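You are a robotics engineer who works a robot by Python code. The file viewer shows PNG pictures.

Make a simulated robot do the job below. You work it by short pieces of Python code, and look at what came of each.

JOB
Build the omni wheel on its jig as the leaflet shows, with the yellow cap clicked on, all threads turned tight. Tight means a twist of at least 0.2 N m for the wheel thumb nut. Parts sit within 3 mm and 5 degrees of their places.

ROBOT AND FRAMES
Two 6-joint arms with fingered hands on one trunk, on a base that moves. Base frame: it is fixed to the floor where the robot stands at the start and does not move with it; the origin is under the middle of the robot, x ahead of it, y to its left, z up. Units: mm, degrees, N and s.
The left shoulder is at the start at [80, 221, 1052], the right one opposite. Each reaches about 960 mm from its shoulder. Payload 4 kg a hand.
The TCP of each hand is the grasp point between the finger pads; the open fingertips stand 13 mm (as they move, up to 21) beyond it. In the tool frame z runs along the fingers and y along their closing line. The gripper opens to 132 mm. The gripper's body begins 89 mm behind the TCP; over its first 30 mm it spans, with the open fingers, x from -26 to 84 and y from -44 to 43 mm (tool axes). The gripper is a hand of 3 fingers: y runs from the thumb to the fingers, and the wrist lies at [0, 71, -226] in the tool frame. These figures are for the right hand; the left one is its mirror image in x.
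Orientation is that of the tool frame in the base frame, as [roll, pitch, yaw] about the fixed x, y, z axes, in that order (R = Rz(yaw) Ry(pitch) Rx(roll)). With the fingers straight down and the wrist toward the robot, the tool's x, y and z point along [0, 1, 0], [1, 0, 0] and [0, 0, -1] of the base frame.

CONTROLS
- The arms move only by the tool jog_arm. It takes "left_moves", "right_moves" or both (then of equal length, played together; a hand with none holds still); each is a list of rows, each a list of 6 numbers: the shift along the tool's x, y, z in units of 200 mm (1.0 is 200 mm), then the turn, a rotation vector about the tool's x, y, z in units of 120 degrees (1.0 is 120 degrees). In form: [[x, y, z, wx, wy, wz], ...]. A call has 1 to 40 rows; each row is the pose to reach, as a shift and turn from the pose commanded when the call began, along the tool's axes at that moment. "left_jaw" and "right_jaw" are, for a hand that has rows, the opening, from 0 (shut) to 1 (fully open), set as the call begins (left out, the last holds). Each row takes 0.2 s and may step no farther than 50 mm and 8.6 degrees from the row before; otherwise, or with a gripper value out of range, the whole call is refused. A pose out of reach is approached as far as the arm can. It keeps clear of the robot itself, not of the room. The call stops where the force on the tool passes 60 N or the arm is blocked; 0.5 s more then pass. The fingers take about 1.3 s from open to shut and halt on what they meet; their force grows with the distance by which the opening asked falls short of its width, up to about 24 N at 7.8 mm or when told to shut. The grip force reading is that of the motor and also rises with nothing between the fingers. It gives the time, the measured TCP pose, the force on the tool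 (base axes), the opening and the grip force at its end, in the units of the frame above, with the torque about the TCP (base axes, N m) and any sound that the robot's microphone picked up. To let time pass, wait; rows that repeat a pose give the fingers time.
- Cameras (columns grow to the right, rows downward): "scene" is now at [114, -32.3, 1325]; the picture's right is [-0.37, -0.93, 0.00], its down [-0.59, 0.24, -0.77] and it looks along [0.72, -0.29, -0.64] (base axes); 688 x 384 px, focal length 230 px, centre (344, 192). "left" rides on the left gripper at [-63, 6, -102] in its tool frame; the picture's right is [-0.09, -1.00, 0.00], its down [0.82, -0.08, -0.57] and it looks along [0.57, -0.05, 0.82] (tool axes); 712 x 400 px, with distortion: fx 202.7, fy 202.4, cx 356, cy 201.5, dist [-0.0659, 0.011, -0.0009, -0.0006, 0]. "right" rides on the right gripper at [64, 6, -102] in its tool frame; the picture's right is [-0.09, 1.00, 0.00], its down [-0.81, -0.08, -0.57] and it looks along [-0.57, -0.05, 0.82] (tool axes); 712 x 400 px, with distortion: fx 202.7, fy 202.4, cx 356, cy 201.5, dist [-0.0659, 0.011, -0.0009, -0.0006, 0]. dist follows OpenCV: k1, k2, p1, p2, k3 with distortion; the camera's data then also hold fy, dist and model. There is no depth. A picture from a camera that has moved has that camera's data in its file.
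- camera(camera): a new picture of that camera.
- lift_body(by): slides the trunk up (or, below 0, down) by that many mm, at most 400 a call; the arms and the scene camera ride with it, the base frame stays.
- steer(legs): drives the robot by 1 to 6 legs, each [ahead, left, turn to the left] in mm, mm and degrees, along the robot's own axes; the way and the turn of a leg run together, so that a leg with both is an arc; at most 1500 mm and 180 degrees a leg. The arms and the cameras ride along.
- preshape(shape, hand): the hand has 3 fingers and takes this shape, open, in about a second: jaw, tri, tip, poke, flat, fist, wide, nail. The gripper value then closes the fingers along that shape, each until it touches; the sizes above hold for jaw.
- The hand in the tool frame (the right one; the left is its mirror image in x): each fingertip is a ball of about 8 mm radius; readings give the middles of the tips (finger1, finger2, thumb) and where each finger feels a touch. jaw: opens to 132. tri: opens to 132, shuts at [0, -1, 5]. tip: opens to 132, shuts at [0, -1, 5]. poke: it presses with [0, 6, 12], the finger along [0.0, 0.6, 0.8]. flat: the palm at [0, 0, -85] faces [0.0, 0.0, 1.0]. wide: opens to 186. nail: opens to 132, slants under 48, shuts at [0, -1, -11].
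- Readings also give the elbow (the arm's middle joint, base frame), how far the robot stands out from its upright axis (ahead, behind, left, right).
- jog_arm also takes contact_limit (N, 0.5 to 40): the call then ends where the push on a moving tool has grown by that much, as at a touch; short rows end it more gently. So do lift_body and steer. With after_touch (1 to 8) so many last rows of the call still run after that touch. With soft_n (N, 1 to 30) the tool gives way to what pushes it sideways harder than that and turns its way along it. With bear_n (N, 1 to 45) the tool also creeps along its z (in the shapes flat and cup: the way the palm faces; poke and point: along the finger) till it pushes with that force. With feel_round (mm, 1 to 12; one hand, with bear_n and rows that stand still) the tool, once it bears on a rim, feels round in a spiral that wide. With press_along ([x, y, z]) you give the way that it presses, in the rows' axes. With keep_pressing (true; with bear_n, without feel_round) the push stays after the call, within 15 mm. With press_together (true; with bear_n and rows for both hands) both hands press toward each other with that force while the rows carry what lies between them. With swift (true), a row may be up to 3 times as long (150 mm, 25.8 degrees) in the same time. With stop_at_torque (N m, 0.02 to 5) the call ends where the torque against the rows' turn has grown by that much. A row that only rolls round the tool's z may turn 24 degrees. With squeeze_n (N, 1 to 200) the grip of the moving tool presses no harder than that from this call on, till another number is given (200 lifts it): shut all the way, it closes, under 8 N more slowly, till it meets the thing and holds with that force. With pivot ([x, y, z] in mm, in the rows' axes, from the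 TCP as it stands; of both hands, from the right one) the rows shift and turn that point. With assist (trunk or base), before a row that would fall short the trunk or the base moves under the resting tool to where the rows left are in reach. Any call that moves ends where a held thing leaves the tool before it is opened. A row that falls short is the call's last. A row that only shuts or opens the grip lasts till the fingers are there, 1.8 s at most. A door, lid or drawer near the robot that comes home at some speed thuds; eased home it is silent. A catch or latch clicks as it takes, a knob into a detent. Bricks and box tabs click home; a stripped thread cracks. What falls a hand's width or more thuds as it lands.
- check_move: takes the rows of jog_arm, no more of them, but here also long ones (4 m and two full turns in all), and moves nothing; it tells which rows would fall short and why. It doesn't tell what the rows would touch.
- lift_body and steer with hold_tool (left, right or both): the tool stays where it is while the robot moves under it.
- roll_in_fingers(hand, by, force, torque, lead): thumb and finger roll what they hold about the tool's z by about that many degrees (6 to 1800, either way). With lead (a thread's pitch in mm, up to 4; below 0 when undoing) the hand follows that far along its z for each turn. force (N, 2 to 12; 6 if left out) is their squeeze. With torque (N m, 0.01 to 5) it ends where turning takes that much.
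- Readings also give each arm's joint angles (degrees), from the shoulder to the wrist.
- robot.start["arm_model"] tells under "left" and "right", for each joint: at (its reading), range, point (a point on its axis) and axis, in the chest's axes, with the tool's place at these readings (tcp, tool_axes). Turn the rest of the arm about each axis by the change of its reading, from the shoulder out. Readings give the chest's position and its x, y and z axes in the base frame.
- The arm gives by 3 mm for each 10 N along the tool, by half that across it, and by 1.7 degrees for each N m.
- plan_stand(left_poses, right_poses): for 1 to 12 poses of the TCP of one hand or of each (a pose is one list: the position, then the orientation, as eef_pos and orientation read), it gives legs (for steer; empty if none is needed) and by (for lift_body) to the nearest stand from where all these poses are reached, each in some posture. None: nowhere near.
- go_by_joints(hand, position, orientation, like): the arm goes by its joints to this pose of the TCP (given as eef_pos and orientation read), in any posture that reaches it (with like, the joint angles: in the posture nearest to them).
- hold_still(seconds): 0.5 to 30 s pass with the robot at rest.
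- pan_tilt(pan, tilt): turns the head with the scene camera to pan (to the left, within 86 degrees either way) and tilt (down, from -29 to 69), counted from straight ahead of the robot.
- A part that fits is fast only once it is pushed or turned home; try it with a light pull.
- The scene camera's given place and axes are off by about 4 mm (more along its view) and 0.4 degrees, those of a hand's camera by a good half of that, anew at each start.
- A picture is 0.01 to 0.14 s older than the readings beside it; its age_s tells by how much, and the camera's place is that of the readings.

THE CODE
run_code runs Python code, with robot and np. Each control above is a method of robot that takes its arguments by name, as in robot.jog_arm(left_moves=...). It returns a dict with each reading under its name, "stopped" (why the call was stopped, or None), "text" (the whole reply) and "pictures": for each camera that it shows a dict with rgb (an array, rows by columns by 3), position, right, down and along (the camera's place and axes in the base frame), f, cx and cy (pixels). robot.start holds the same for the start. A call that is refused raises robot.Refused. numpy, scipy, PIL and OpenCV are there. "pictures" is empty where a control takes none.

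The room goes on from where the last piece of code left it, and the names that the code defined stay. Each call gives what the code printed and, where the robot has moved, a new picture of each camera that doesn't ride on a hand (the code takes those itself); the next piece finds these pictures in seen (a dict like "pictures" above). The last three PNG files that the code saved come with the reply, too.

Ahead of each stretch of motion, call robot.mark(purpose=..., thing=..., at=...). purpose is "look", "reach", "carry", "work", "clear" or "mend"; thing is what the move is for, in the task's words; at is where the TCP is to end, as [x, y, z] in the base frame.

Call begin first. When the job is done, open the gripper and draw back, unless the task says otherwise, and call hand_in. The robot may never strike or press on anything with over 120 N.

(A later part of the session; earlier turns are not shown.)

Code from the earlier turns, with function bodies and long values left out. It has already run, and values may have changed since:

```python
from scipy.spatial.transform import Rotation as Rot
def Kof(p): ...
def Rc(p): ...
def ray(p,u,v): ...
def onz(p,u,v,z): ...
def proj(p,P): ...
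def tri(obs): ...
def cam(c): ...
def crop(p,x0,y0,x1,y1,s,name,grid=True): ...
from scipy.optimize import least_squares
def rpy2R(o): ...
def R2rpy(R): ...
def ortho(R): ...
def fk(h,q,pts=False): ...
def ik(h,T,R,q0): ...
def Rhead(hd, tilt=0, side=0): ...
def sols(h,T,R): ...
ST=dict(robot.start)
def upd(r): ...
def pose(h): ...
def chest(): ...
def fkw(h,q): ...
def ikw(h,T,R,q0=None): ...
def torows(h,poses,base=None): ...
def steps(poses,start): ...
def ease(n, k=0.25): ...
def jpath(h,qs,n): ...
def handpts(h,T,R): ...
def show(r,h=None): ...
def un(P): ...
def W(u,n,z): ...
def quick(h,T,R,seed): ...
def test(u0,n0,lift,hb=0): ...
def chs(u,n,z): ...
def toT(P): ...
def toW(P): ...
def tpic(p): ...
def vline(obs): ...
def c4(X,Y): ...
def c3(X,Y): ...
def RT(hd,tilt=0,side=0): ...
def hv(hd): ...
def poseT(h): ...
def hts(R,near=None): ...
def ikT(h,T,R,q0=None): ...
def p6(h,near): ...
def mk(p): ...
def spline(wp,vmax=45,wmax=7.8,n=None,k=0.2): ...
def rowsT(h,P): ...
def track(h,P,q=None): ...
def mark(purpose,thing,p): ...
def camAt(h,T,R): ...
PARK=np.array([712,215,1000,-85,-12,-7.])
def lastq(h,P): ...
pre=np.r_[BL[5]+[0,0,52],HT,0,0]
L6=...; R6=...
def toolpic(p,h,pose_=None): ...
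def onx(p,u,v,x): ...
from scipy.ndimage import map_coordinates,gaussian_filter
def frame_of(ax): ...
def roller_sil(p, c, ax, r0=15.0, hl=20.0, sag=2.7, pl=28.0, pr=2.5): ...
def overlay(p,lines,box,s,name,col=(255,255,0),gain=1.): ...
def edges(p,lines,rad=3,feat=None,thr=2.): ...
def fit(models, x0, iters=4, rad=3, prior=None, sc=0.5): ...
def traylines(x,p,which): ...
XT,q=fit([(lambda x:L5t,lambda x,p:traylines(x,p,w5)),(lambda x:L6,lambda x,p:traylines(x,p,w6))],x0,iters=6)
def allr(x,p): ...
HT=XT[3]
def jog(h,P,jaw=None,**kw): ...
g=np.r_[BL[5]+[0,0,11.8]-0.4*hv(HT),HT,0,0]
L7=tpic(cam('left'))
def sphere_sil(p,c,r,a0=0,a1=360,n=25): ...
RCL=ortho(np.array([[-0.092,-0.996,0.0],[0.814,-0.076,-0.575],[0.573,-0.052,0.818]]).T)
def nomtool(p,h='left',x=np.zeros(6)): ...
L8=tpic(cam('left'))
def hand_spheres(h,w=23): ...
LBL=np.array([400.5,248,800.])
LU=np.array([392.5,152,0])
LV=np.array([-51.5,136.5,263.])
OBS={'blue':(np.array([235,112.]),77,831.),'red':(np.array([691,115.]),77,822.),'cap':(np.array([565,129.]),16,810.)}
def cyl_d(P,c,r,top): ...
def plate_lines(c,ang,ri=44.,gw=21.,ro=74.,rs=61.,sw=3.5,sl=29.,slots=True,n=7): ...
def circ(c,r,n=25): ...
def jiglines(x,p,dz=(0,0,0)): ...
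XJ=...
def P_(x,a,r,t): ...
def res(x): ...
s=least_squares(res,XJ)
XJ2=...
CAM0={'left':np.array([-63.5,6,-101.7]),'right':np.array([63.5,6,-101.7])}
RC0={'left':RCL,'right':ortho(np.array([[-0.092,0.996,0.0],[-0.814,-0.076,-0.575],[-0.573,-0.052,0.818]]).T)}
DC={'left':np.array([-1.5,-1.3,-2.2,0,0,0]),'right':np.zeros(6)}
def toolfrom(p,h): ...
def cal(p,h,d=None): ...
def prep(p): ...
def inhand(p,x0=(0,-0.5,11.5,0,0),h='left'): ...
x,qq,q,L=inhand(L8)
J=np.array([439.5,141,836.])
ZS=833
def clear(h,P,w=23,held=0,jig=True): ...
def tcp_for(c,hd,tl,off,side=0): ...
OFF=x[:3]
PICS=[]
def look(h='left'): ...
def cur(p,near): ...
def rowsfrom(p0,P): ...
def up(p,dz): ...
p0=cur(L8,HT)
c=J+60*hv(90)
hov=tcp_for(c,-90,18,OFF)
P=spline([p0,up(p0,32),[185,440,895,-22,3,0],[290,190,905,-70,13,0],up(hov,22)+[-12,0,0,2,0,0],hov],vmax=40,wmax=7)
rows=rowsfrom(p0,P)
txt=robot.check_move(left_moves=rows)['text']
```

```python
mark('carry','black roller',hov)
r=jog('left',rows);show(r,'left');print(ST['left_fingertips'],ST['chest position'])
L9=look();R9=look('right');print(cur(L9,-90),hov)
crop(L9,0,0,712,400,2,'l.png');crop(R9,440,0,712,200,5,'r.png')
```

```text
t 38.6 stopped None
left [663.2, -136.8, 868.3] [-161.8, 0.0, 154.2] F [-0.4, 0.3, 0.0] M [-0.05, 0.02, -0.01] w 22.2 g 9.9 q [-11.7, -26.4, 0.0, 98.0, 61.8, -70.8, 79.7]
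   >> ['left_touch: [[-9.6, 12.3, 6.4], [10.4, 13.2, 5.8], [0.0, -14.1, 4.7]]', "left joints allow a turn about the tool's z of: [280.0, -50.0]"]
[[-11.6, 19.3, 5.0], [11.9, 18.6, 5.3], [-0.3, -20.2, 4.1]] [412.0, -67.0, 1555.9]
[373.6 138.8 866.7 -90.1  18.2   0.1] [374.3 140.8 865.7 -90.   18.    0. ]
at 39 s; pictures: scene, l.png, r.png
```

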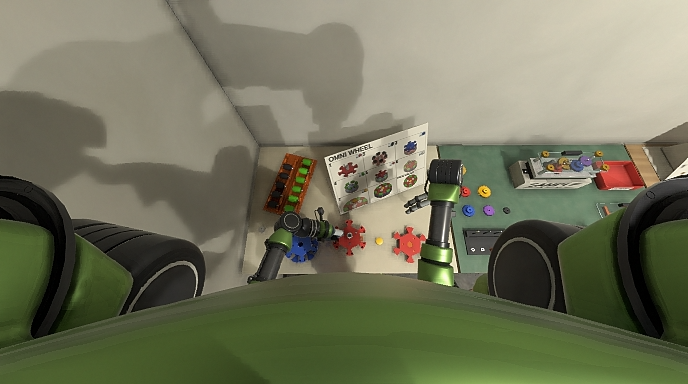

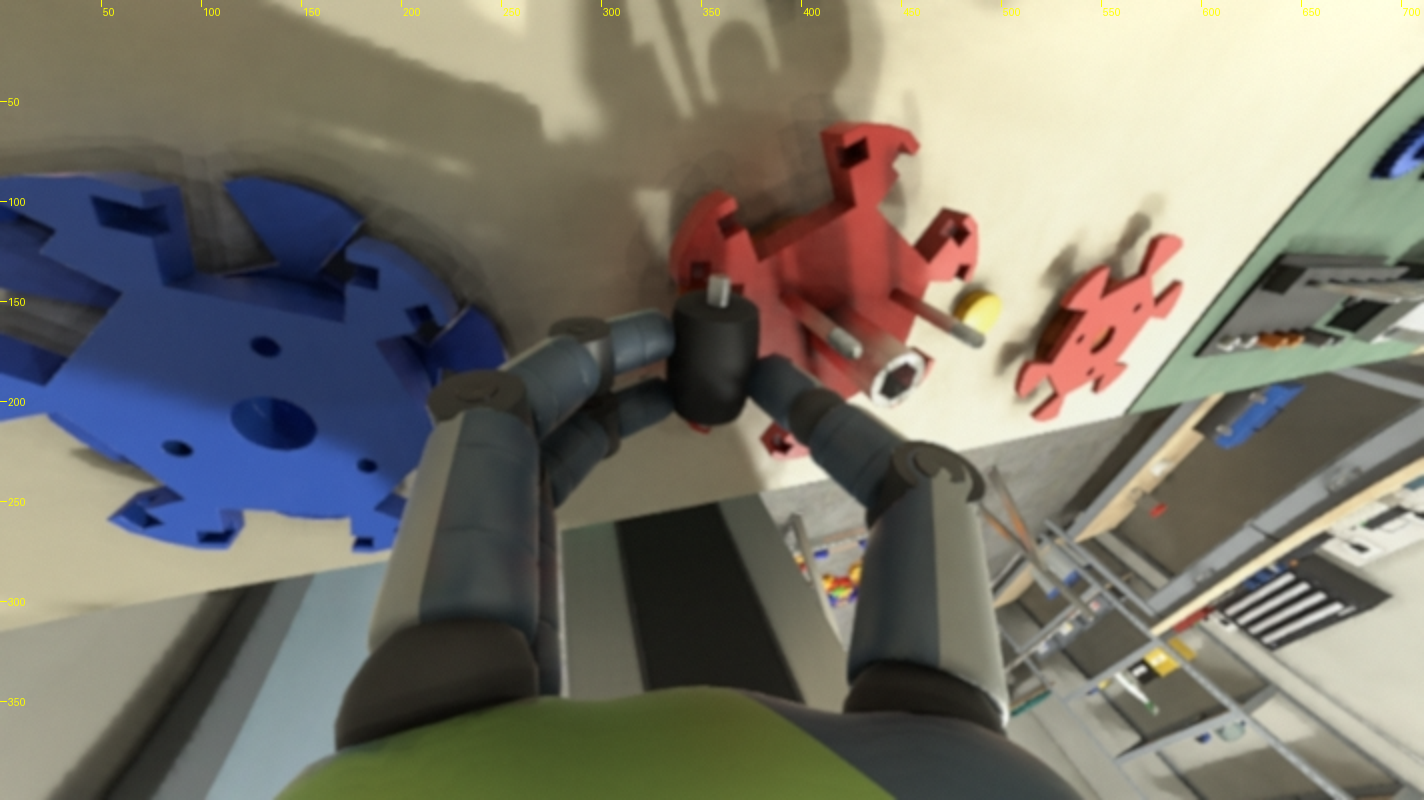

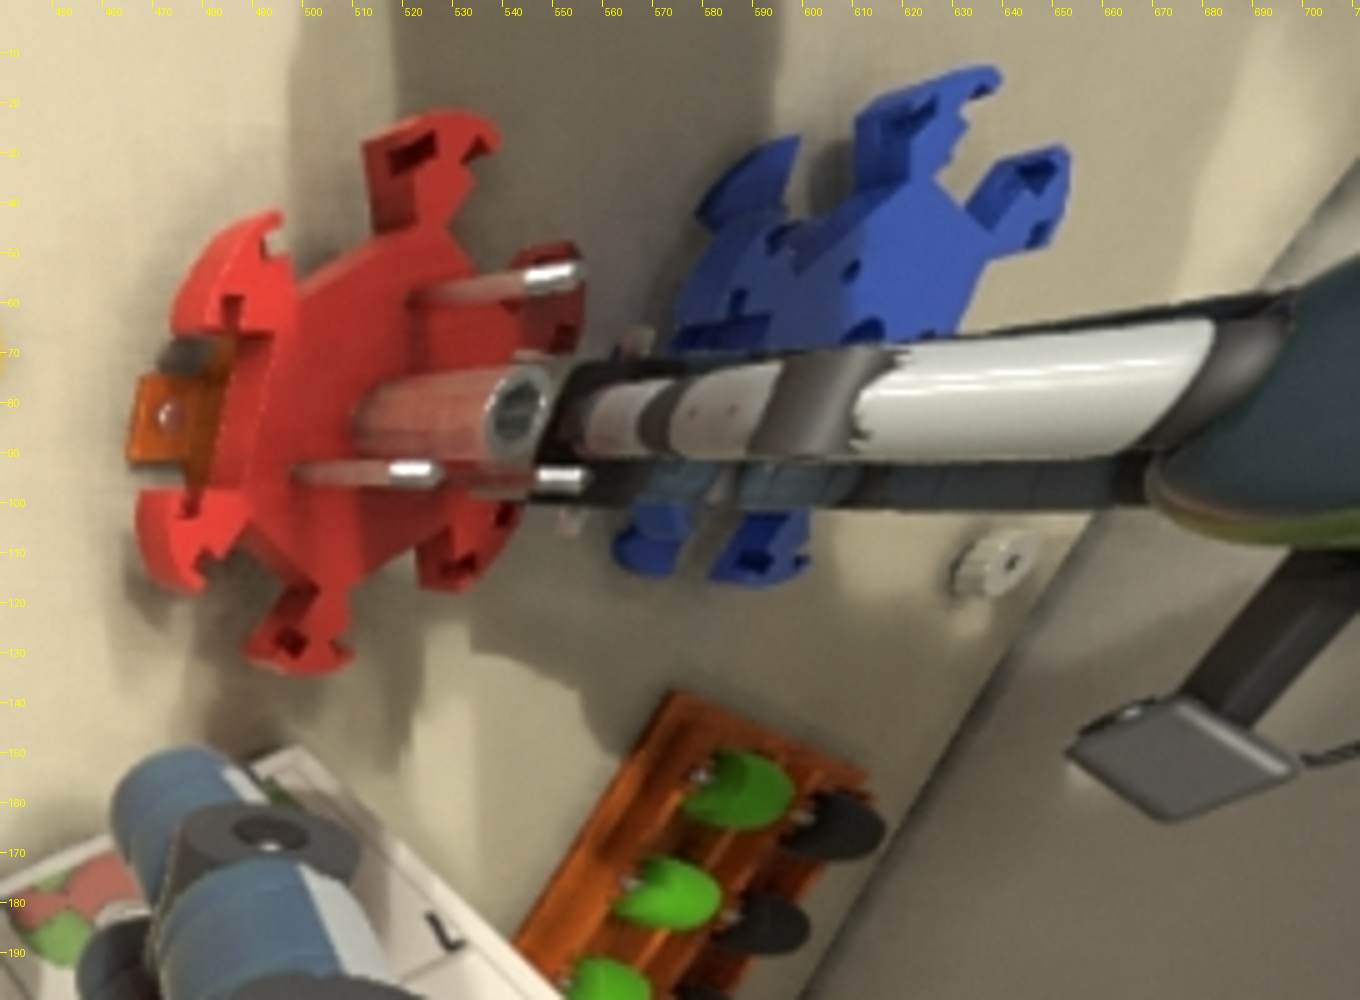

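```python
DIM=[43.5,20.0,72.8,60.0,3.4,27.9]
def jl(x,p): return plate_lines(x[:3],x[3],*DIM)+[circ(x[:3]+[0,0,41.1],11.05)]
Lc=cal(L9,'left')
overlay(Lc,jl(np.r_[J,30.1],Lc),(320,50,510,240),6,'a.png',gain=1.3);crop(L9,320,50,510,240,6,'b.png');
```

```text
at 39 s; pictures: a.png, b.png
```

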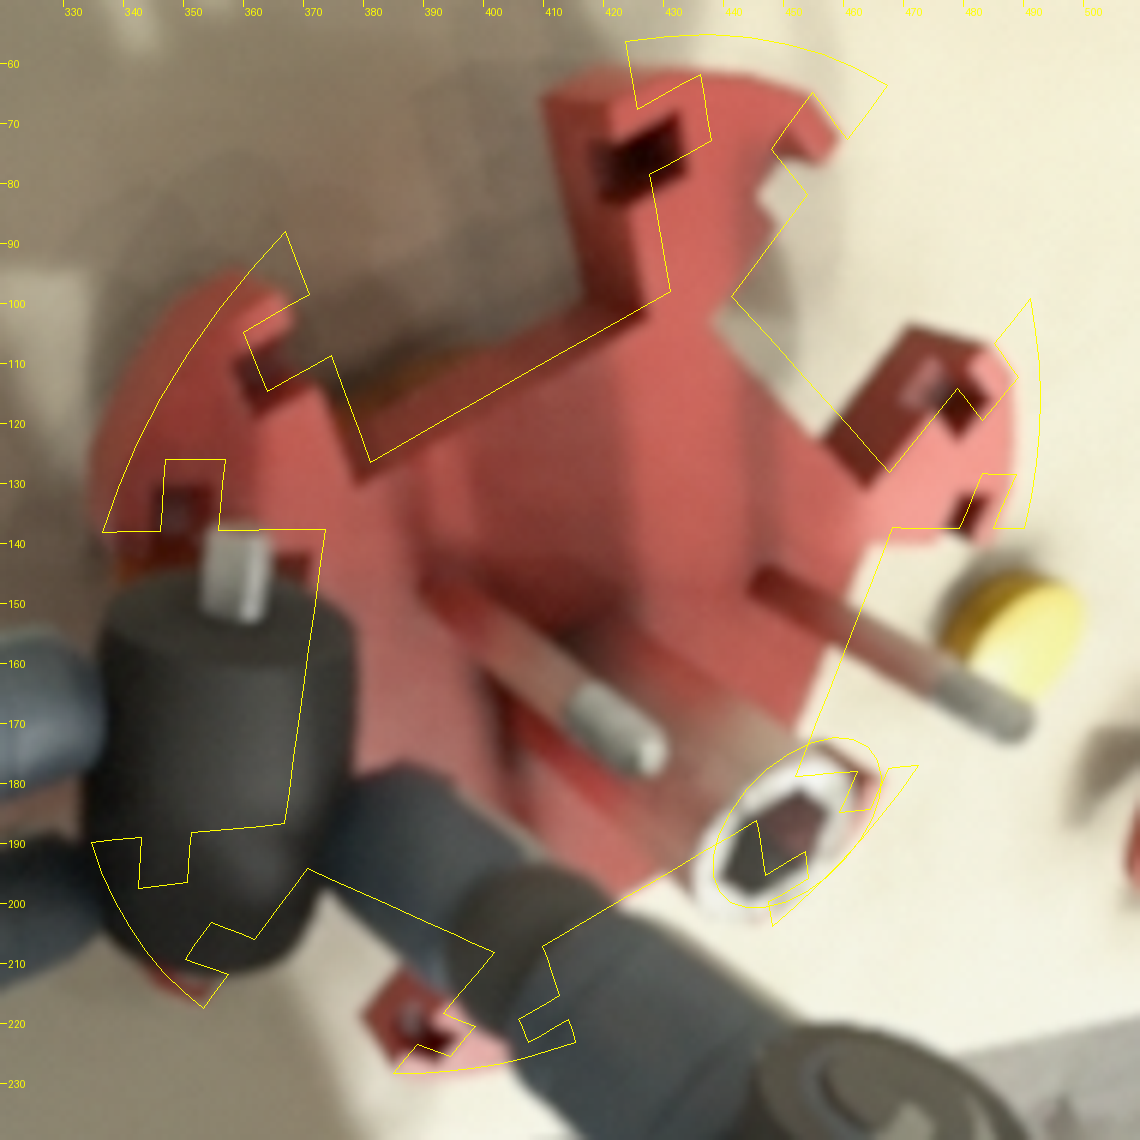

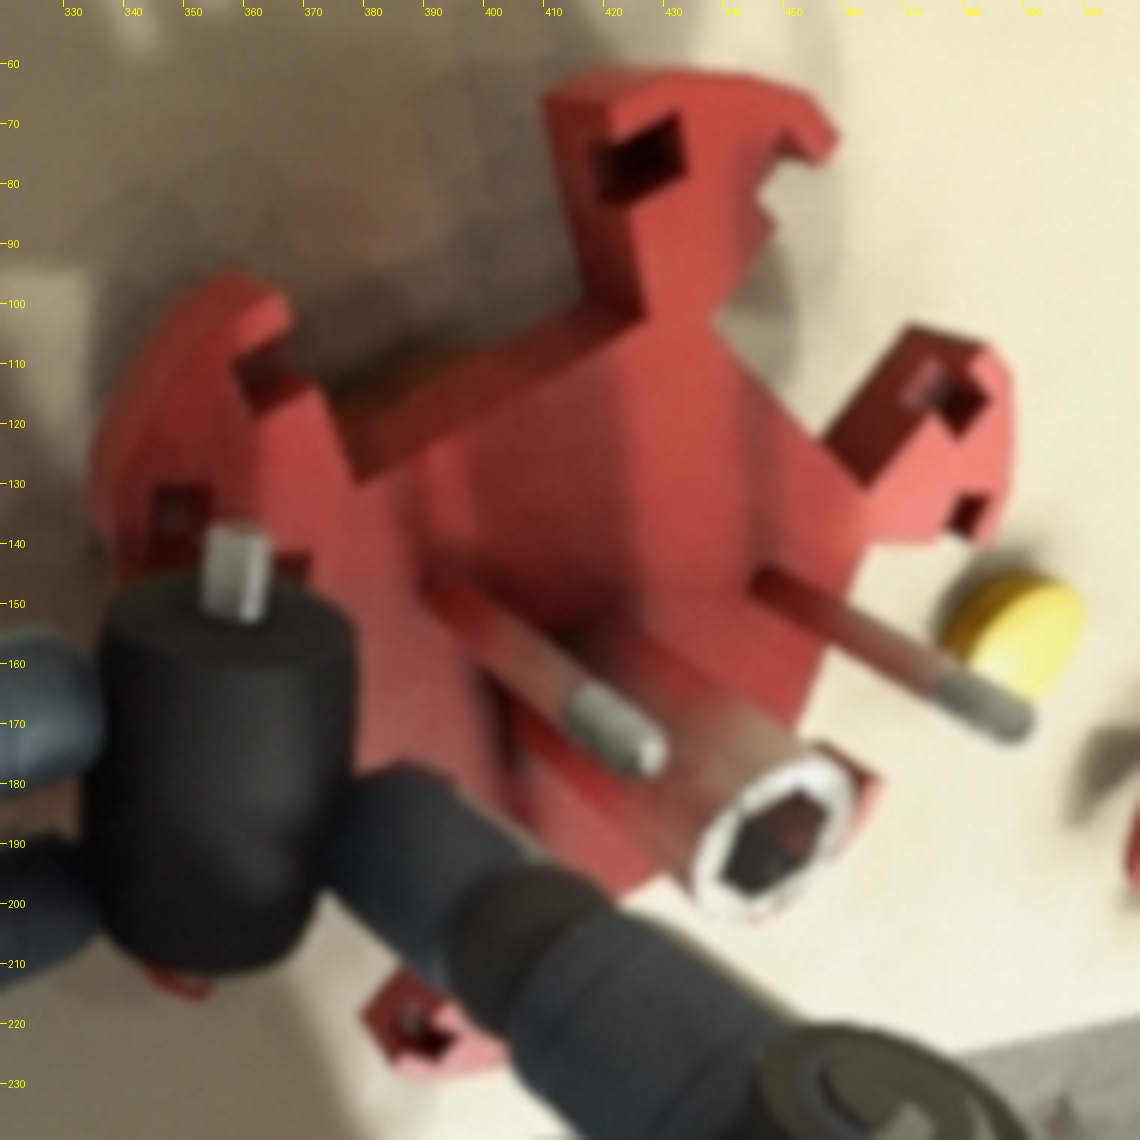

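```python
def c6(X,Y): return np.array([320+X/6-.5,50+Y/6-.5])
def res(x):
    ri,gw,ro,rs,sw,sl=DIM;o=[]
    for (a,r,t),XY in [((30,ri,-gw),(358,487)),((30,ri,gw),(648,320)),((-30,ri,-gw),(711,322)),((-30,ri,gw),(866,492)),((-90,ri,-gw),(870,543)),((90,ri,gw),(313,553)),
      ((30,rs+sw,-sl),(233,366)),((30,rs-sw,-sl),(258,418)),((30,rs+sw,sl),(680,110)),((30,rs-sw,sl),(688,172)),((-30,rs+sw,-sl),(787,130)),((-30,rs-sw,-sl),(756,195)),((-30,rs+sw,sl),(990,398)),((-30,rs-sw,sl),(958,440)),((-90,rs+sw,-sl),(992,494)),((-90,rs-sw,-sl),(958,494)),((90,rs+sw,sl),(153,487)),((90,rs-sw,sl),(214,485))]:
        o.append(proj(Lc,P_(x,a,r,t))[0]-c6(*XY))
    return np.concatenate(o)
s=least_squares(res,np.r_[J,30.1]);print(s.x,s.fun.round(1))
def occl(p,L,spheres,margin=1.5):
    # True where a model point is hidden by (or near) one of the spheres (table frame)
    V=L-p['position'];D=np.linalg.norm(V,axis=1);V=V/D[:,None];C=spheres[:,:3]-p['position']
    t=V@C.T;d=np.sqrt(np.maximum((C**2).sum(1)[None]-t**2,0));return ((d<spheres[:,3][None]+margin)&(t>0)&(t<D[:,None]+3)).any(1)
def blockers(p,h,w,held=None,extra=()):
    T,R=toolfrom(p,h) if 'T' not in p else (p['T'],p['R']);S=hand_spheres(h,w)[:-6]
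    if held is not None:S=np.r_[S,[[held[0]+x,held[1],held[2],r] for x,r in((-26,4),(-22,4),(-14,14),(-7,15),(0,15),(7,15),(14,14),(22,4),(26,4))]]
    S=np.c_[T+S[:,:3]@R.T,S[:,3]]
    return np.r_[S,extra] if len(extra) else S
def posts(c,z0,zh=41,zs=45):
    return np.array([[c[0],c[1],z,11] for z in np.arange(z0,c[2]+zh-7,4)]+[[*(c+29.5*hv(a))[:2],z,3.2] for a in(180,60,-60) for z in np.arange(z0,c[2]+zs,2.5)])
def plate_segs(c,ang,D,n=3,slots=True):
    ri,gw,ro,rs,sw,sl=D;segs=[]
    for k in range(6):
        a=ang+60*k;e=hv(a);t=hv(a-90)
        def seg(p,q,n): 
            p=np.array(p);q=np.array(q);L=np.linalg.norm(q-p);d=(q-p)/L
            for s in np.linspace(1.5,L-1.5,n):
                m=p+d*s;segs.append([c+(m[0]+d[0]*j)*e+(m[1]+d[1]*j)*t for j in(-.5,0,.5)])
        seg((ri,-gw),(ri,gw),12)
        for sg in(1,-1):
            if slots:
                seg((ri,sg*gw),(rs-sw,sg*gw),5);seg((rs-sw,sg*gw),(rs-sw,sg*sl),3);seg((rs-sw,sg*sl),(rs+sw,sg*sl),3);seg((rs+sw,sg*sl),(rs+sw,sg*gw),3)
            else: seg((ri,sg*gw),(ro-8,sg*gw),9)
    return np.array(segs)
def fitplate(p,x0,B,D=DIM,rad=2,free=False,slots=True):
    keep=~occl(p,plate_segs(np.array(x0[:3]),x0[3],D,slots=slots)[:,1],B)
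    lf=(lambda x,p:plate_segs(x[:3],x[3],[x[4],x[5],D[2],60,x[6],x[7]],slots=slots)[keep]) if free else (lambda x,p:plate_segs(x[:3],x[3],D,slots=slots)[keep])
    x,q=fit([(lambda x:p,lf)],np.r_[x0,D[0],D[1],D[4],D[5]] if free else x0,iters=5,rad=rad,sc=0.4)
    return x,q
Lc['T'],Lc['R']=toolfrom(L9,'left')
B=blockers(Lc,'left',23,OFF,posts(s.x[:3],s.x[2]))
for fr in(False,True):
    x,q=fitplate(Lc,s.x,B,free=fr);print(np.round(x,2).tolist(),q)
```

```text
[439.6 137.4 833.5  30.1] [-0.1  0.1  0.3  0.1 -0.1  0.5  0.2  0.2  0.1  0.6  0.2 -0.2 -0.  -0.4 -0.2  0.4 -0.4  0.3  0.   0.6 -0.  -0.4 -1.5 -2.   0.5  0.3  0.   0.4  0.
  0.1  0.1 -0.1  0.7 -0.2  0.3  0.1]
[439.31, 137.44, 833.54, 30.1] (111, 0.23)
[439.35, 137.5, 833.55, 30.13, 43.33, 20.09, 3.48, 27.94] (112, 0.14)
at 39 s; pictures: none, as the robot has not moved
```

```python
DIM=[43.35,20.05,72.8,60.0,3.5,27.95]
XP,q=fitplate(Lc,s.x,B)
def roller_segs(p,c,ax,r0=15.05,hl=18.1,sag=2.75,pl=27.,pr=3.):
    L=roller_sil(p,c,ax,r0,hl,sag,pl,pr);out=L[:4]
    ax=ax/np.linalg.norm(ax);v=p['position']-c;al=v@ax;w=v-al*ax;w/=np.linalg.norm(w);s=np.cross(ax,w);e=np.sign(al)
    an=np.linspace(-1.1,1.1,9);out.append(c+e*hl*ax+(r0-sag)*(np.cos(an)[:,None]*w+np.sin(an)[:,None]*s))   # near end face, upper rim
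    an=np.linspace(-1.1,1.1,7);out.append(c+e*hl*ax+pr*(np.cos(an)[:,None]*w+np.sin(an)[:,None]*s))          # pin root
    an=np.pi+np.linspace(-1.0,1.0,7);out.append(c+e*pl*ax+pr*(np.cos(an)[:,None]*w+np.sin(an)[:,None]*s))    # pin end
    for sg in(1,-1): out.append(np.array([c+e*x*ax+sg*pr*s for x in np.linspace(hl,pl,7)]))
    return out
def inhand(p,x0=(0,-0.7,13,0,0),h='left',free=False):
    q=nomtool(p,h,DC[h]);q['_g']=gaussian_filter(255*(np.asarray(p['rgb'],float)/255)**.6,(.6,.6,0));x0=np.array(x0,float)
    def lf(x,q):
        ax=np.array([1,np.tan(np.radians(x[3])),np.tan(np.radians(x[4]))])
        return roller_segs(q,x[:3],ax,*( [15.05,x[5],x[6],x[7],x[8]] if free else RD))
    x,qq=fit([(lambda x:q,lf)],np.r_[x0,18.1,2.75,27,3] if free else x0,iters=5,rad=3,sc=0.4,prior=lambda x:np.r_[(x[:3]-x0[:3])*.15,x[3:5]*.3]);return x,qq,q,lf(x,q)
RD=[15.05,18.1,2.75,27.,3.]
for fr in(True,False):
    x,qq,q,L=inhand(L9,free=fr);print(np.round(x,2).tolist(),qq)
overlay(q,L,(310,115,410,225),9,'a.png',gain=1.6)
overlay(Lc,jl(XP,Lc),(320,50,510,240),6,'b.png',gain=1.3);
T,R=toolfrom(L9,'left');print('roller',T+R@x[:3],'slot',XP[:3]+60*hv(XP[3]+60))
```

```text
[-0.22, -0.83, 15.33, -0.2, 1.77, 18.95, 2.43, 26.96, 3.24] (68, 0.21)
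[-1.47, -0.74, 12.64, -0.13, 0.18] (66, 0.28)
roller [378.3 140.3 854.9] slot [379.3 137.3 833.5]
at 39 s; pictures: a.png, b.png
```

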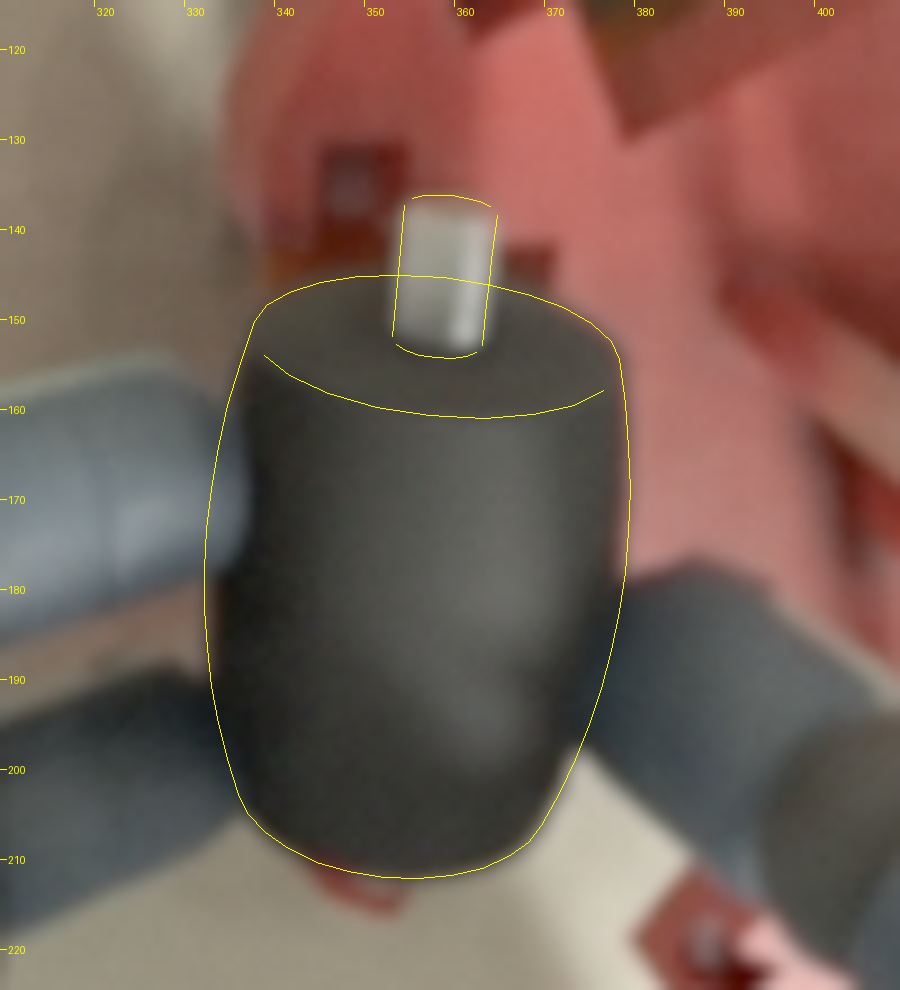

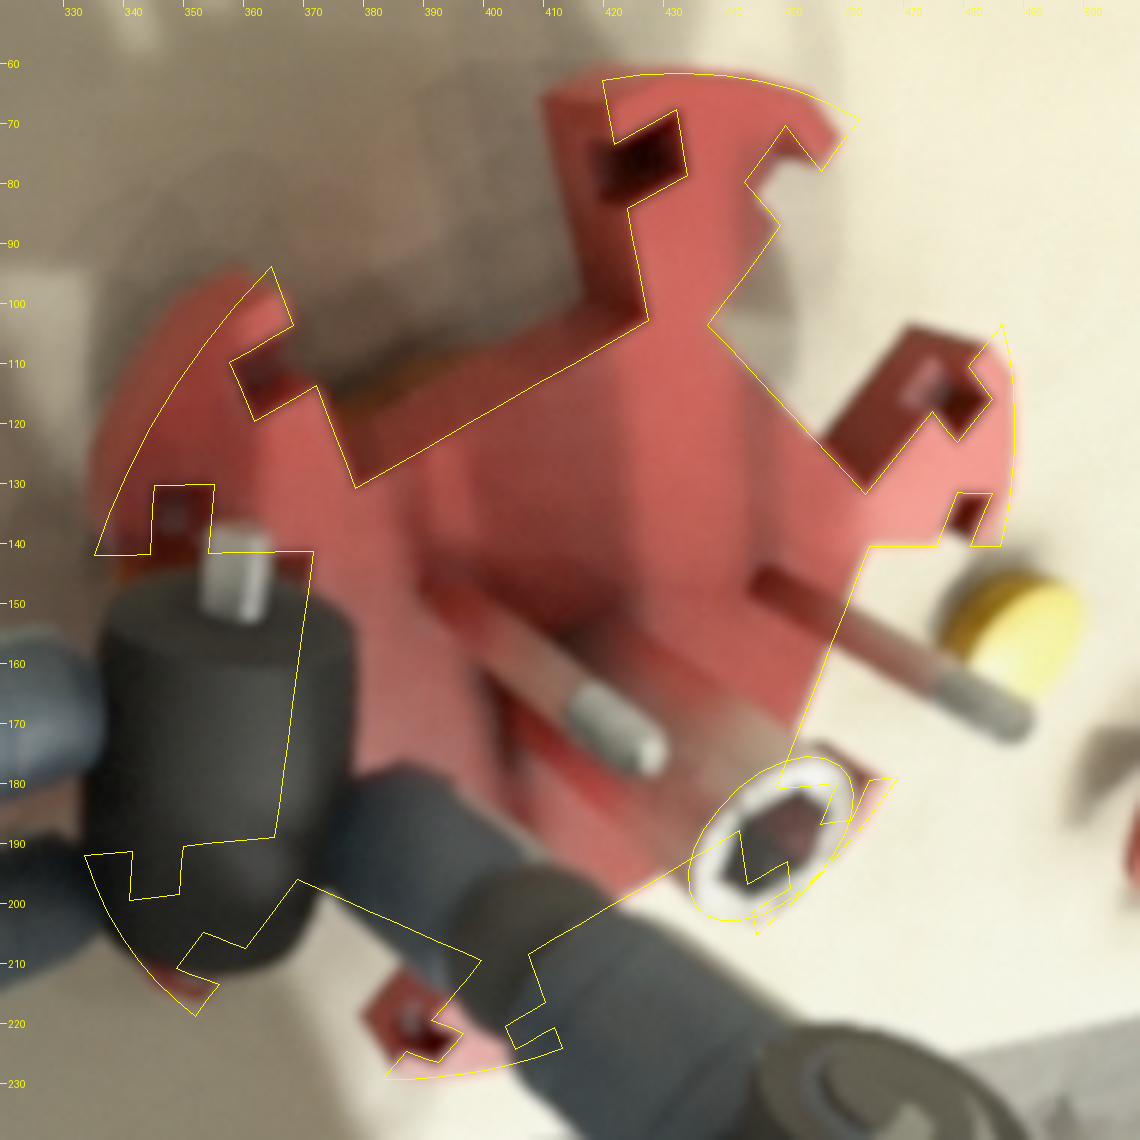

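```python
OFF=x[:3].copy()
Bh=blockers(Lc,'left',23,OFF)
XR,q=fitplate(R9,[440.6,140.9,836.5,30.1],np.r_[Bh,posts(np.array([440.6,140.9,836.5]),836)]);print(XR,q)
c=T+R@OFF;cR=c-XP[:3]+XR[:3]
overlay(R9,jl(XR,R9)+roller_sil(R9,cR,R[:,0],*RD),(520,45,600,125),12,'a.png',gain=1.5);crop(R9,520,45,600,125,12,'b.png');
```

```text
[439.5 140.7 835.2  30. ] (203, 0.14)
at 39 s; pictures: a.png, b.png
```

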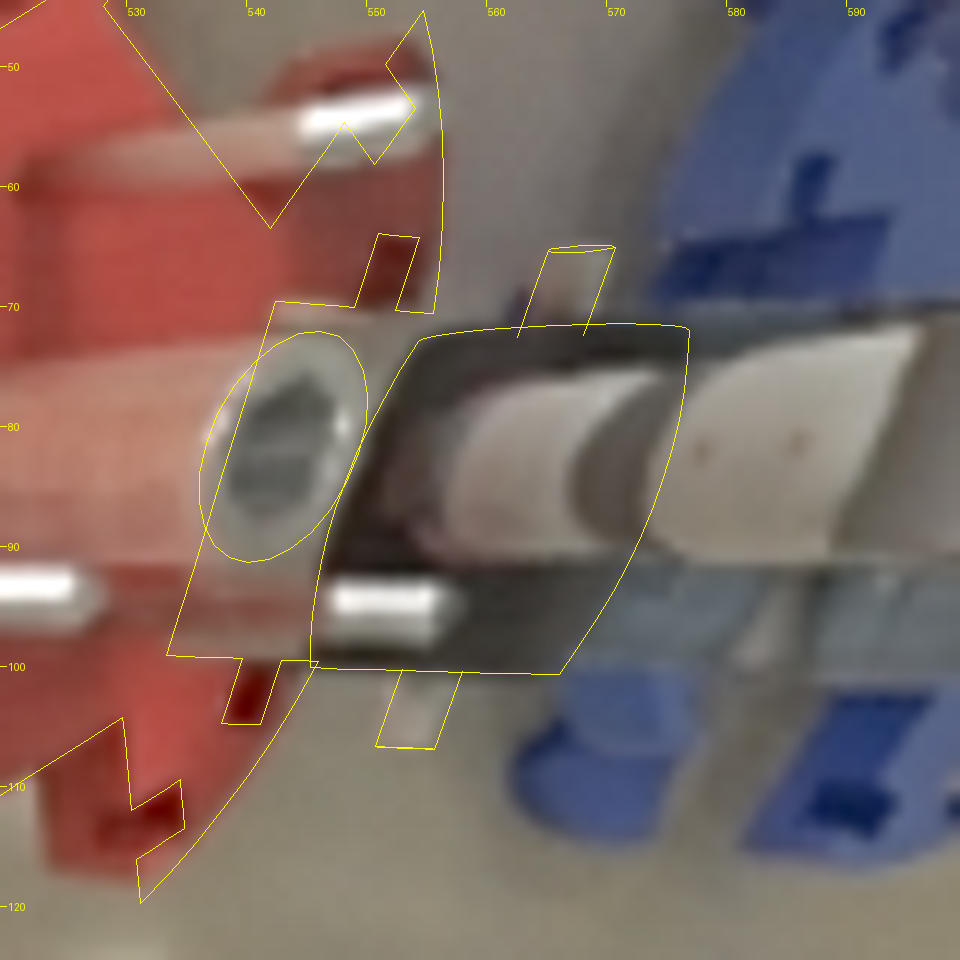

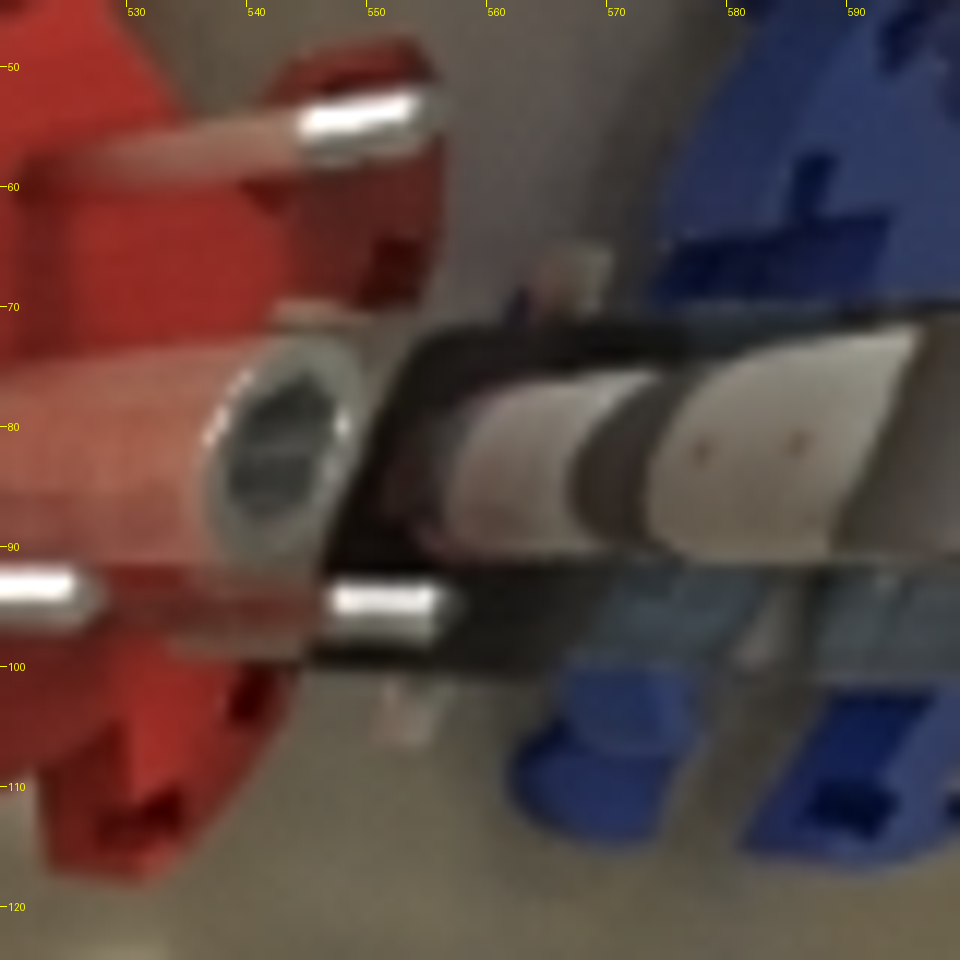

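```python
def measure_roller(sd,w=23,z0=None,ang0=None,extra=(),x0=None,save=True,near=None):
    global OFF
    p=look();pc=cal(p,'left');pc['T'],pc['R']=toolfrom(p,'left')
    x,qq,q,L=inhand(p,np.r_[OFF,0,0]);OFF=x[:3].copy()
    x0=XP if x0 is None else x0
    B=blockers(pc,'left',w,OFF,np.r_[posts(np.r_[x0[:2],ZB],x0[2]),extra] if len(extra) else posts(np.r_[x0[:2],ZB],x0[2]))
    xp,q2=fitplate(pc,x0,B,rad=3)
    T,R=pc['T'],pc['R'];c=T+R@OFF;ax=R@np.array([1,np.tan(np.radians(x[3])),np.tan(np.radians(x[4]))])
    a=xp[3]+60*np.round((sd-xp[3])/60);slot=xp[:3]+60*hv(a);d=c-slot
    yaw=np.degrees(np.arcsin(ax@hv(a)/np.linalg.norm(ax)))
    print('inhand',np.round(x,2),qq,'plate',np.round(xp,2).tolist(),q2,'| off radial %.2f tang %.2f dz %.2f yaw %.2f pitch %.2f'%(d@hv(a),d@hv(a-90),d[2],yaw,np.degrees(np.arcsin(ax[2]))))
    if save:
        uv=proj(pc,xp[:3])[0];uc=proj(pc,c)[0];m=(uv+uc)/2
        overlay(pc,plate_lines(xp[:3],xp[3],*DIM)+roller_segs(pc,c,ax,*RD),(m[0]-110,m[1]-100,m[0]+110,m[1]+80),5,'a.png',gain=1.4)
    return p,c,slot,xp
ZB=833.5
p0=cur(L9,-90);c=T+R@OFF;slot=XP[:3]+60*hv(XP[3]+60)
d=slot-c;d[2]+=5
tg=p0+np.r_[d,0,0,0];P=np.array([p0+np.r_[d*[.6,.6,.2],0,0,0],p0+np.r_[d*[1,1,.55],0,0,0],p0+np.r_[d*[1,1,.85],0,0,0],tg])
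mark('carry','black roller',up(tg,-7))
r=jog('left',rowsfrom(p0,P));show(r,'left')
L10,c,slot,xp=measure_roller(90);print(cur(L10,-90),tg)
```

```text
t 39.8 stopped None
left [660.6, -135.8, 852.2] [-161.8, 0.0, 154.2] F [-0.7, 0.3, -0.4] M [-0.01, -0.01, 0.03] w 20.6 g 9.8 q [-12.3, -25.6, 0.0, 94.6, 62.9, -69.0, 77.4]
   >> ['left_touch: [[-10.2, 13.0, 6.3], [9.5, 11.4, 6.1], [-0.7, -15.5, 5.1]]', "left joints allow a turn about the tool's z of: [280.0, -50.0]"]
inhand [-0.3 -1.1 14.4 -0.3 -1.6] (58, 0.34) plate [438.37, 136.5, 834.98, 29.96] (104, 0.23) | off radial -1.44 tang -1.01 dz 3.22 yaw 0.32 pitch 1.60
[374.2 135.2 851.6 -90.2  18.3   0. ] [374.7 135.9 850.3 -90.1  18.2   0.1]
at 40 s; pictures: scene, a.png
```

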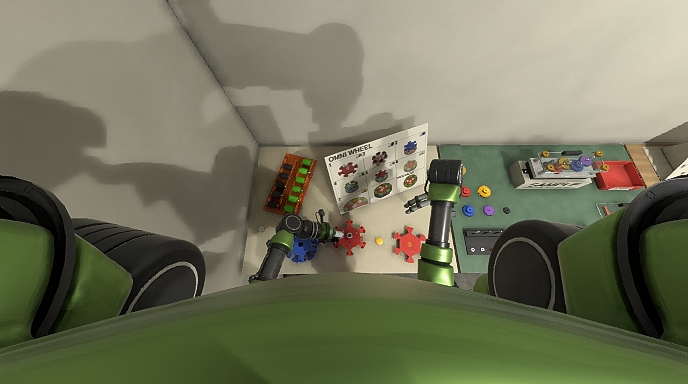

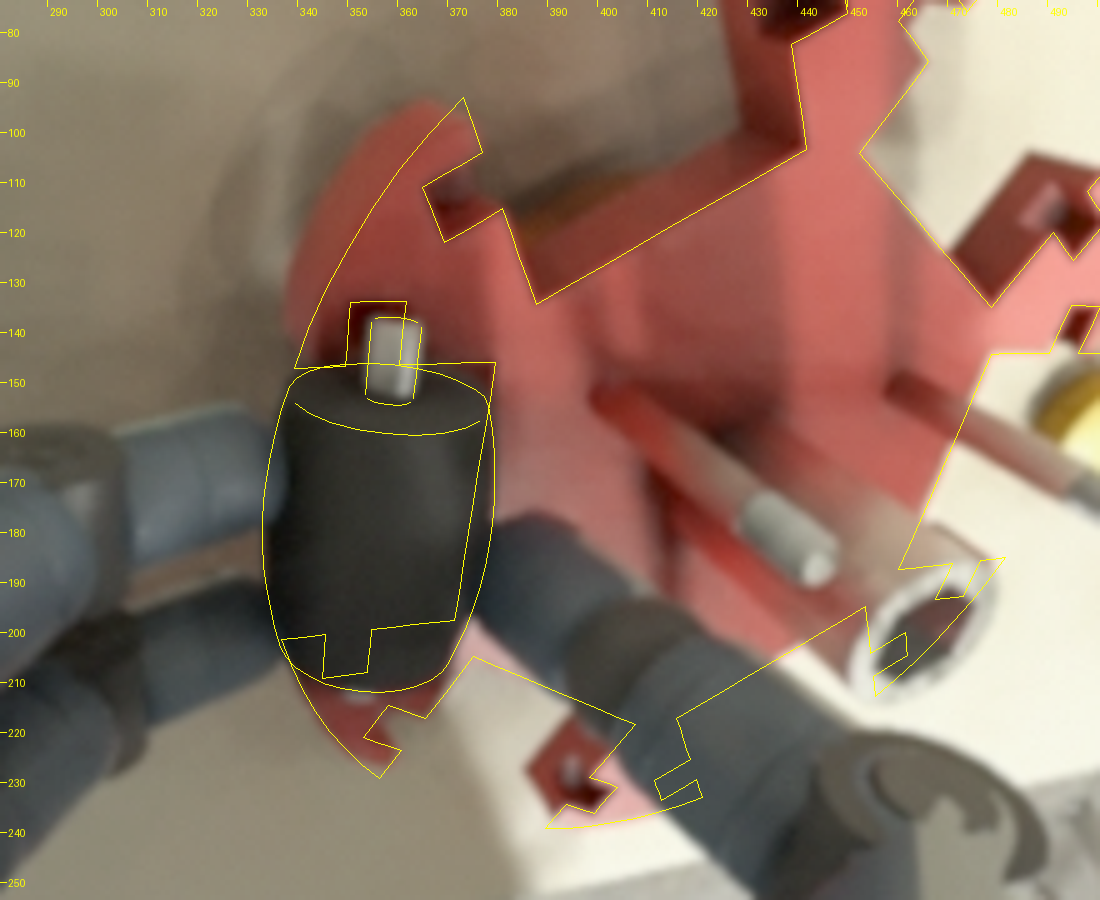

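```python
OFF=np.array([-1.47,-0.74,12.64]);p0=cur(L10,-90)
d=np.r_[0.55*hv(90)[:2],0]
P=np.array([p0+np.r_[d+[0,0,-z],0,0,0] for z in(1.5,3.5,5.5,7.5,9.5)])
r=jog('left',rowsfrom(p0,P),contact_limit=3);show(r,'left')
def inhand(p,x0=(0,-0.7,13,0,0),h='left',wz=1.5):
    q=nomtool(p,h,DC[h]);q['_g']=gaussian_filter(255*(np.asarray(p['rgb'],float)/255)**.7,(.6,.6,0));x0=np.array(x0,float)
    def lf(x,q):
        ax=np.array([1,np.tan(np.radians(x[3])),np.tan(np.radians(x[4]))])
        return roller_segs(q,x[:3],ax,*RD)
    x,qq=fit([(lambda x:q,lf)],x0,iters=5,rad=3,sc=0.5,prior=lambda x:np.r_[(x[:2]-x0[:2])*.1,np.repeat((x[2]-x0[2])*.3,int(10*wz)),x[3]*.3,np.repeat(x[4]*.3,8)]);return x,qq,q,lf(x,q)
L11,c,slot,xp=measure_roller(90,x0=xp);print(cur(L11,-90))
R11=look('right');crop(R11,520,45,600,125,12,'b.png');
```

```text
t 41.5 stopped stopped in row 5 (left hand): the force on the tool changed by as much as was asked; the commanded pose now lies on the row's line, as far along as the tool got
left [660.9, -134.0, 843.7] [-161.8, 0.2, 154.3] F [1.1, 0.1, 1.9] M [-0.04, 0.03, 0.04] w 20.6 g 10.2 q [-12.0, -25.1, 0.0, 92.8, 63.3, -68.7, 76.1]
   >> ['left_touch: [[-9.7, 12.9, 6.5], [10.2, 11.1, 6.1], [-0.1, -15.8, 7.0]]', "left joints allow a turn about the tool's z of: [280.0, -50.0]", "stopped in row 5 (left hand): the force on the tool changed by as much as was asked; the commanded pose now lies on the row's line, as far along as the tool got"]
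inhand [-1.6 -1.3 12.5 -0.9 -0.2] (80, 0.26) plate [438.28, 137.83, 833.81, 29.97] (125, 0.24) | off radial -0.48 tang 0.35 dz -2.49 yaw -0.77 pitch 0.29
[373.5 136.5 842.8 -90.1  18.4   0.2]
at 42 s; pictures: scene, a.png, b.png
```

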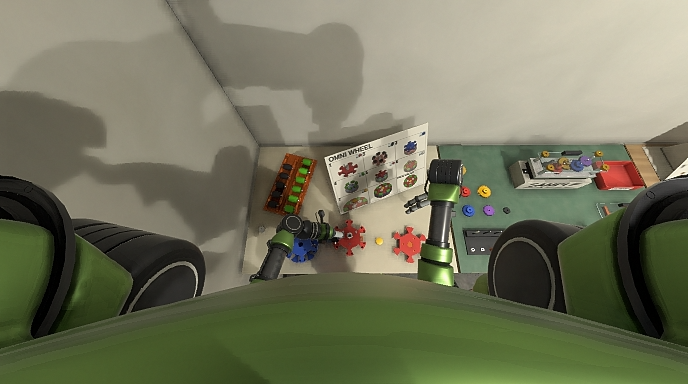

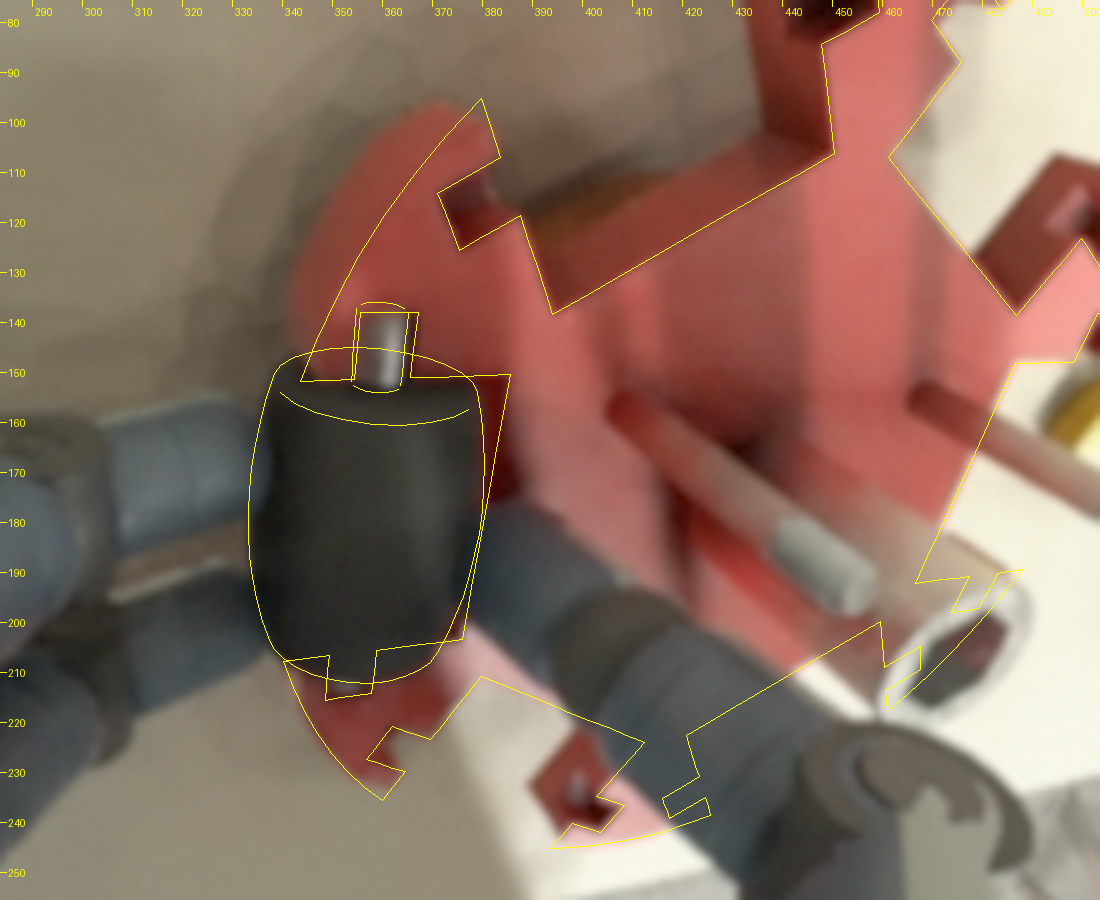

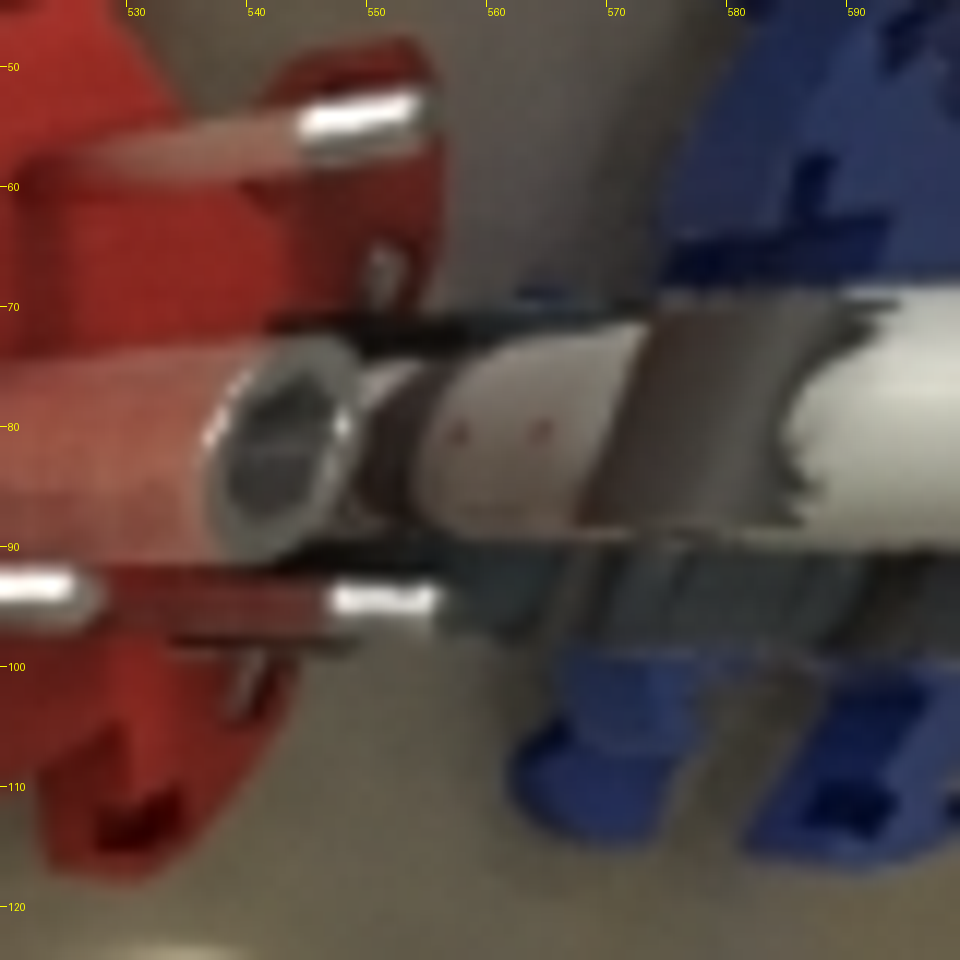

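```python
# calibrated tray places (tool x is to the right, y back, z down at the pick)
RP=RT(HT);DCT=RP@DC['left'][:3]
BL=[XT[:3]+DCT+48*i*hv(HT) for i in range(6)];GR=[b+80.5*hv(HT-90) for b in BL];print(BL[5],GR[0])
OFF0=np.array([0,-0.9,12.4])
def go(P,p0,h='left',jaw=None,pre=0,post=0,check=True,**kw):
    rows=[[0.]*6]*pre+rowsfrom(p0,P);rows+=[rows[-1]]*post
    if check:
        txt=robot.check_move(**{h+'_moves':rows})['text']
        if 'every row is in reach' not in txt: print(txt);raise RuntimeError('reach')
    r=jog(h,rows,jaw=jaw,**kw);show(r,h);return r
def pick_hover(c,tl=0): return up(tcp_for(c,HT,tl,OFF0),24)
def to_tray(p0,c,vias):
    hov=pick_hover(c)
    P=spline([p0,up(p0,30)]+vias+[up(hov,25)+np.r_[-20*hv(HT),-1,0,0],hov],vmax=42,wmax=7.6)
    return P,hov
p0=cur(L11,-90)
P,hov=to_tray(p0,BL[0],[[270,190,900,-62,10,0]])
print(len(P),clear('left',P,30),lastq('left',P))
mark('reach','black roller',hov)
r=go(P,p0,jaw=30,pre=1)
def measure_tray(c,nb=(),save=True):
    p=look();pc=cal(p,'left');pc['T'],pc['R']=toolfrom(p,'left')
    B=blockers(pc,'left',ST['left_width'])
    def lf(x,q):
        o=[]
        for cc in [c]+list(nb):
            L=roller_segs(q,cc+x[:3],hv(HT+x[3]-90),*RD)
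            o+=[l for i,l in enumerate(L) if i not in(2,3)or np.linalg.norm(l.mean(0)-q['position'])>np.linalg.norm(cc+x[:3]-q['position'])]
        return o
    L=lf(np.zeros(4),pc);keep=[~occl(pc,l,B,2.5) for l in L]
    def lf2(x,q): return [l[k-1:k+2] for l,kp in zip(lf(x,q),keep) for k in range(1,len(l)-1) if kp[k]]
    x,qq=fit([(lambda x:pc,lf2)],np.zeros(4),iters=5,rad=4,prior=lambda x:np.r_[np.repeat(x[2]*.3,6),x[3]*1.])
    print('tray shift',np.round(x,2).tolist(),qq,'in tool',pc['R'].T@(c+x[:3]-pc['T']))
    if save: overlay(pc,lf(x,pc),(230,100,500,270),4,'a.png',gain=1.5)
    return p,c+x[:3],x
L12,c,x=measure_tray(BL[0],[BL[1],BL[2],GR[0]])
R12=look('right');crop(R12,455,10,660,145,5,'b.png');
```

```text
[163.6 518.4 819.6] [177.1 265.6 819.6]
14 {'wall': (18.1, 11), 'blue': (24.3, 0), 'hub': (18.0, 0), 'stud': (10.0, 0)} (array([ 24.8, -12.7,   0. ,  92. ,  32. , -51.4, 125.8]), np.float64(0.0))
left hand would fall short: row 9, 10, 11, 12, 13, 14, 15 (row 9: the arm would meet the robot's body; short by 8.0 mm and 2.0 degrees; another posture of the arm reaches the last pose; with assist the robot looks for a place from which the rows are in reach)
left fingertips at the last pose, as now bent (base frame): [[910.0, 67.0, 853.0], [895.0, 48.0, 853.0], [931.0, 32.0, 852.0]]
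Traceback (most recent call last):
  File "code40", line 21, in <module>
    r=go(P,p0,jaw=30,pre=1)
  File "code40", line 10, in go
    if 'every row is in reach' not in txt: print(txt);raise RuntimeError('reach')
                                                      ^^^^^^^^^^^^^^^^^^^^^^^^^^^
RuntimeError: reach
at 42 s; pictures: scene
```

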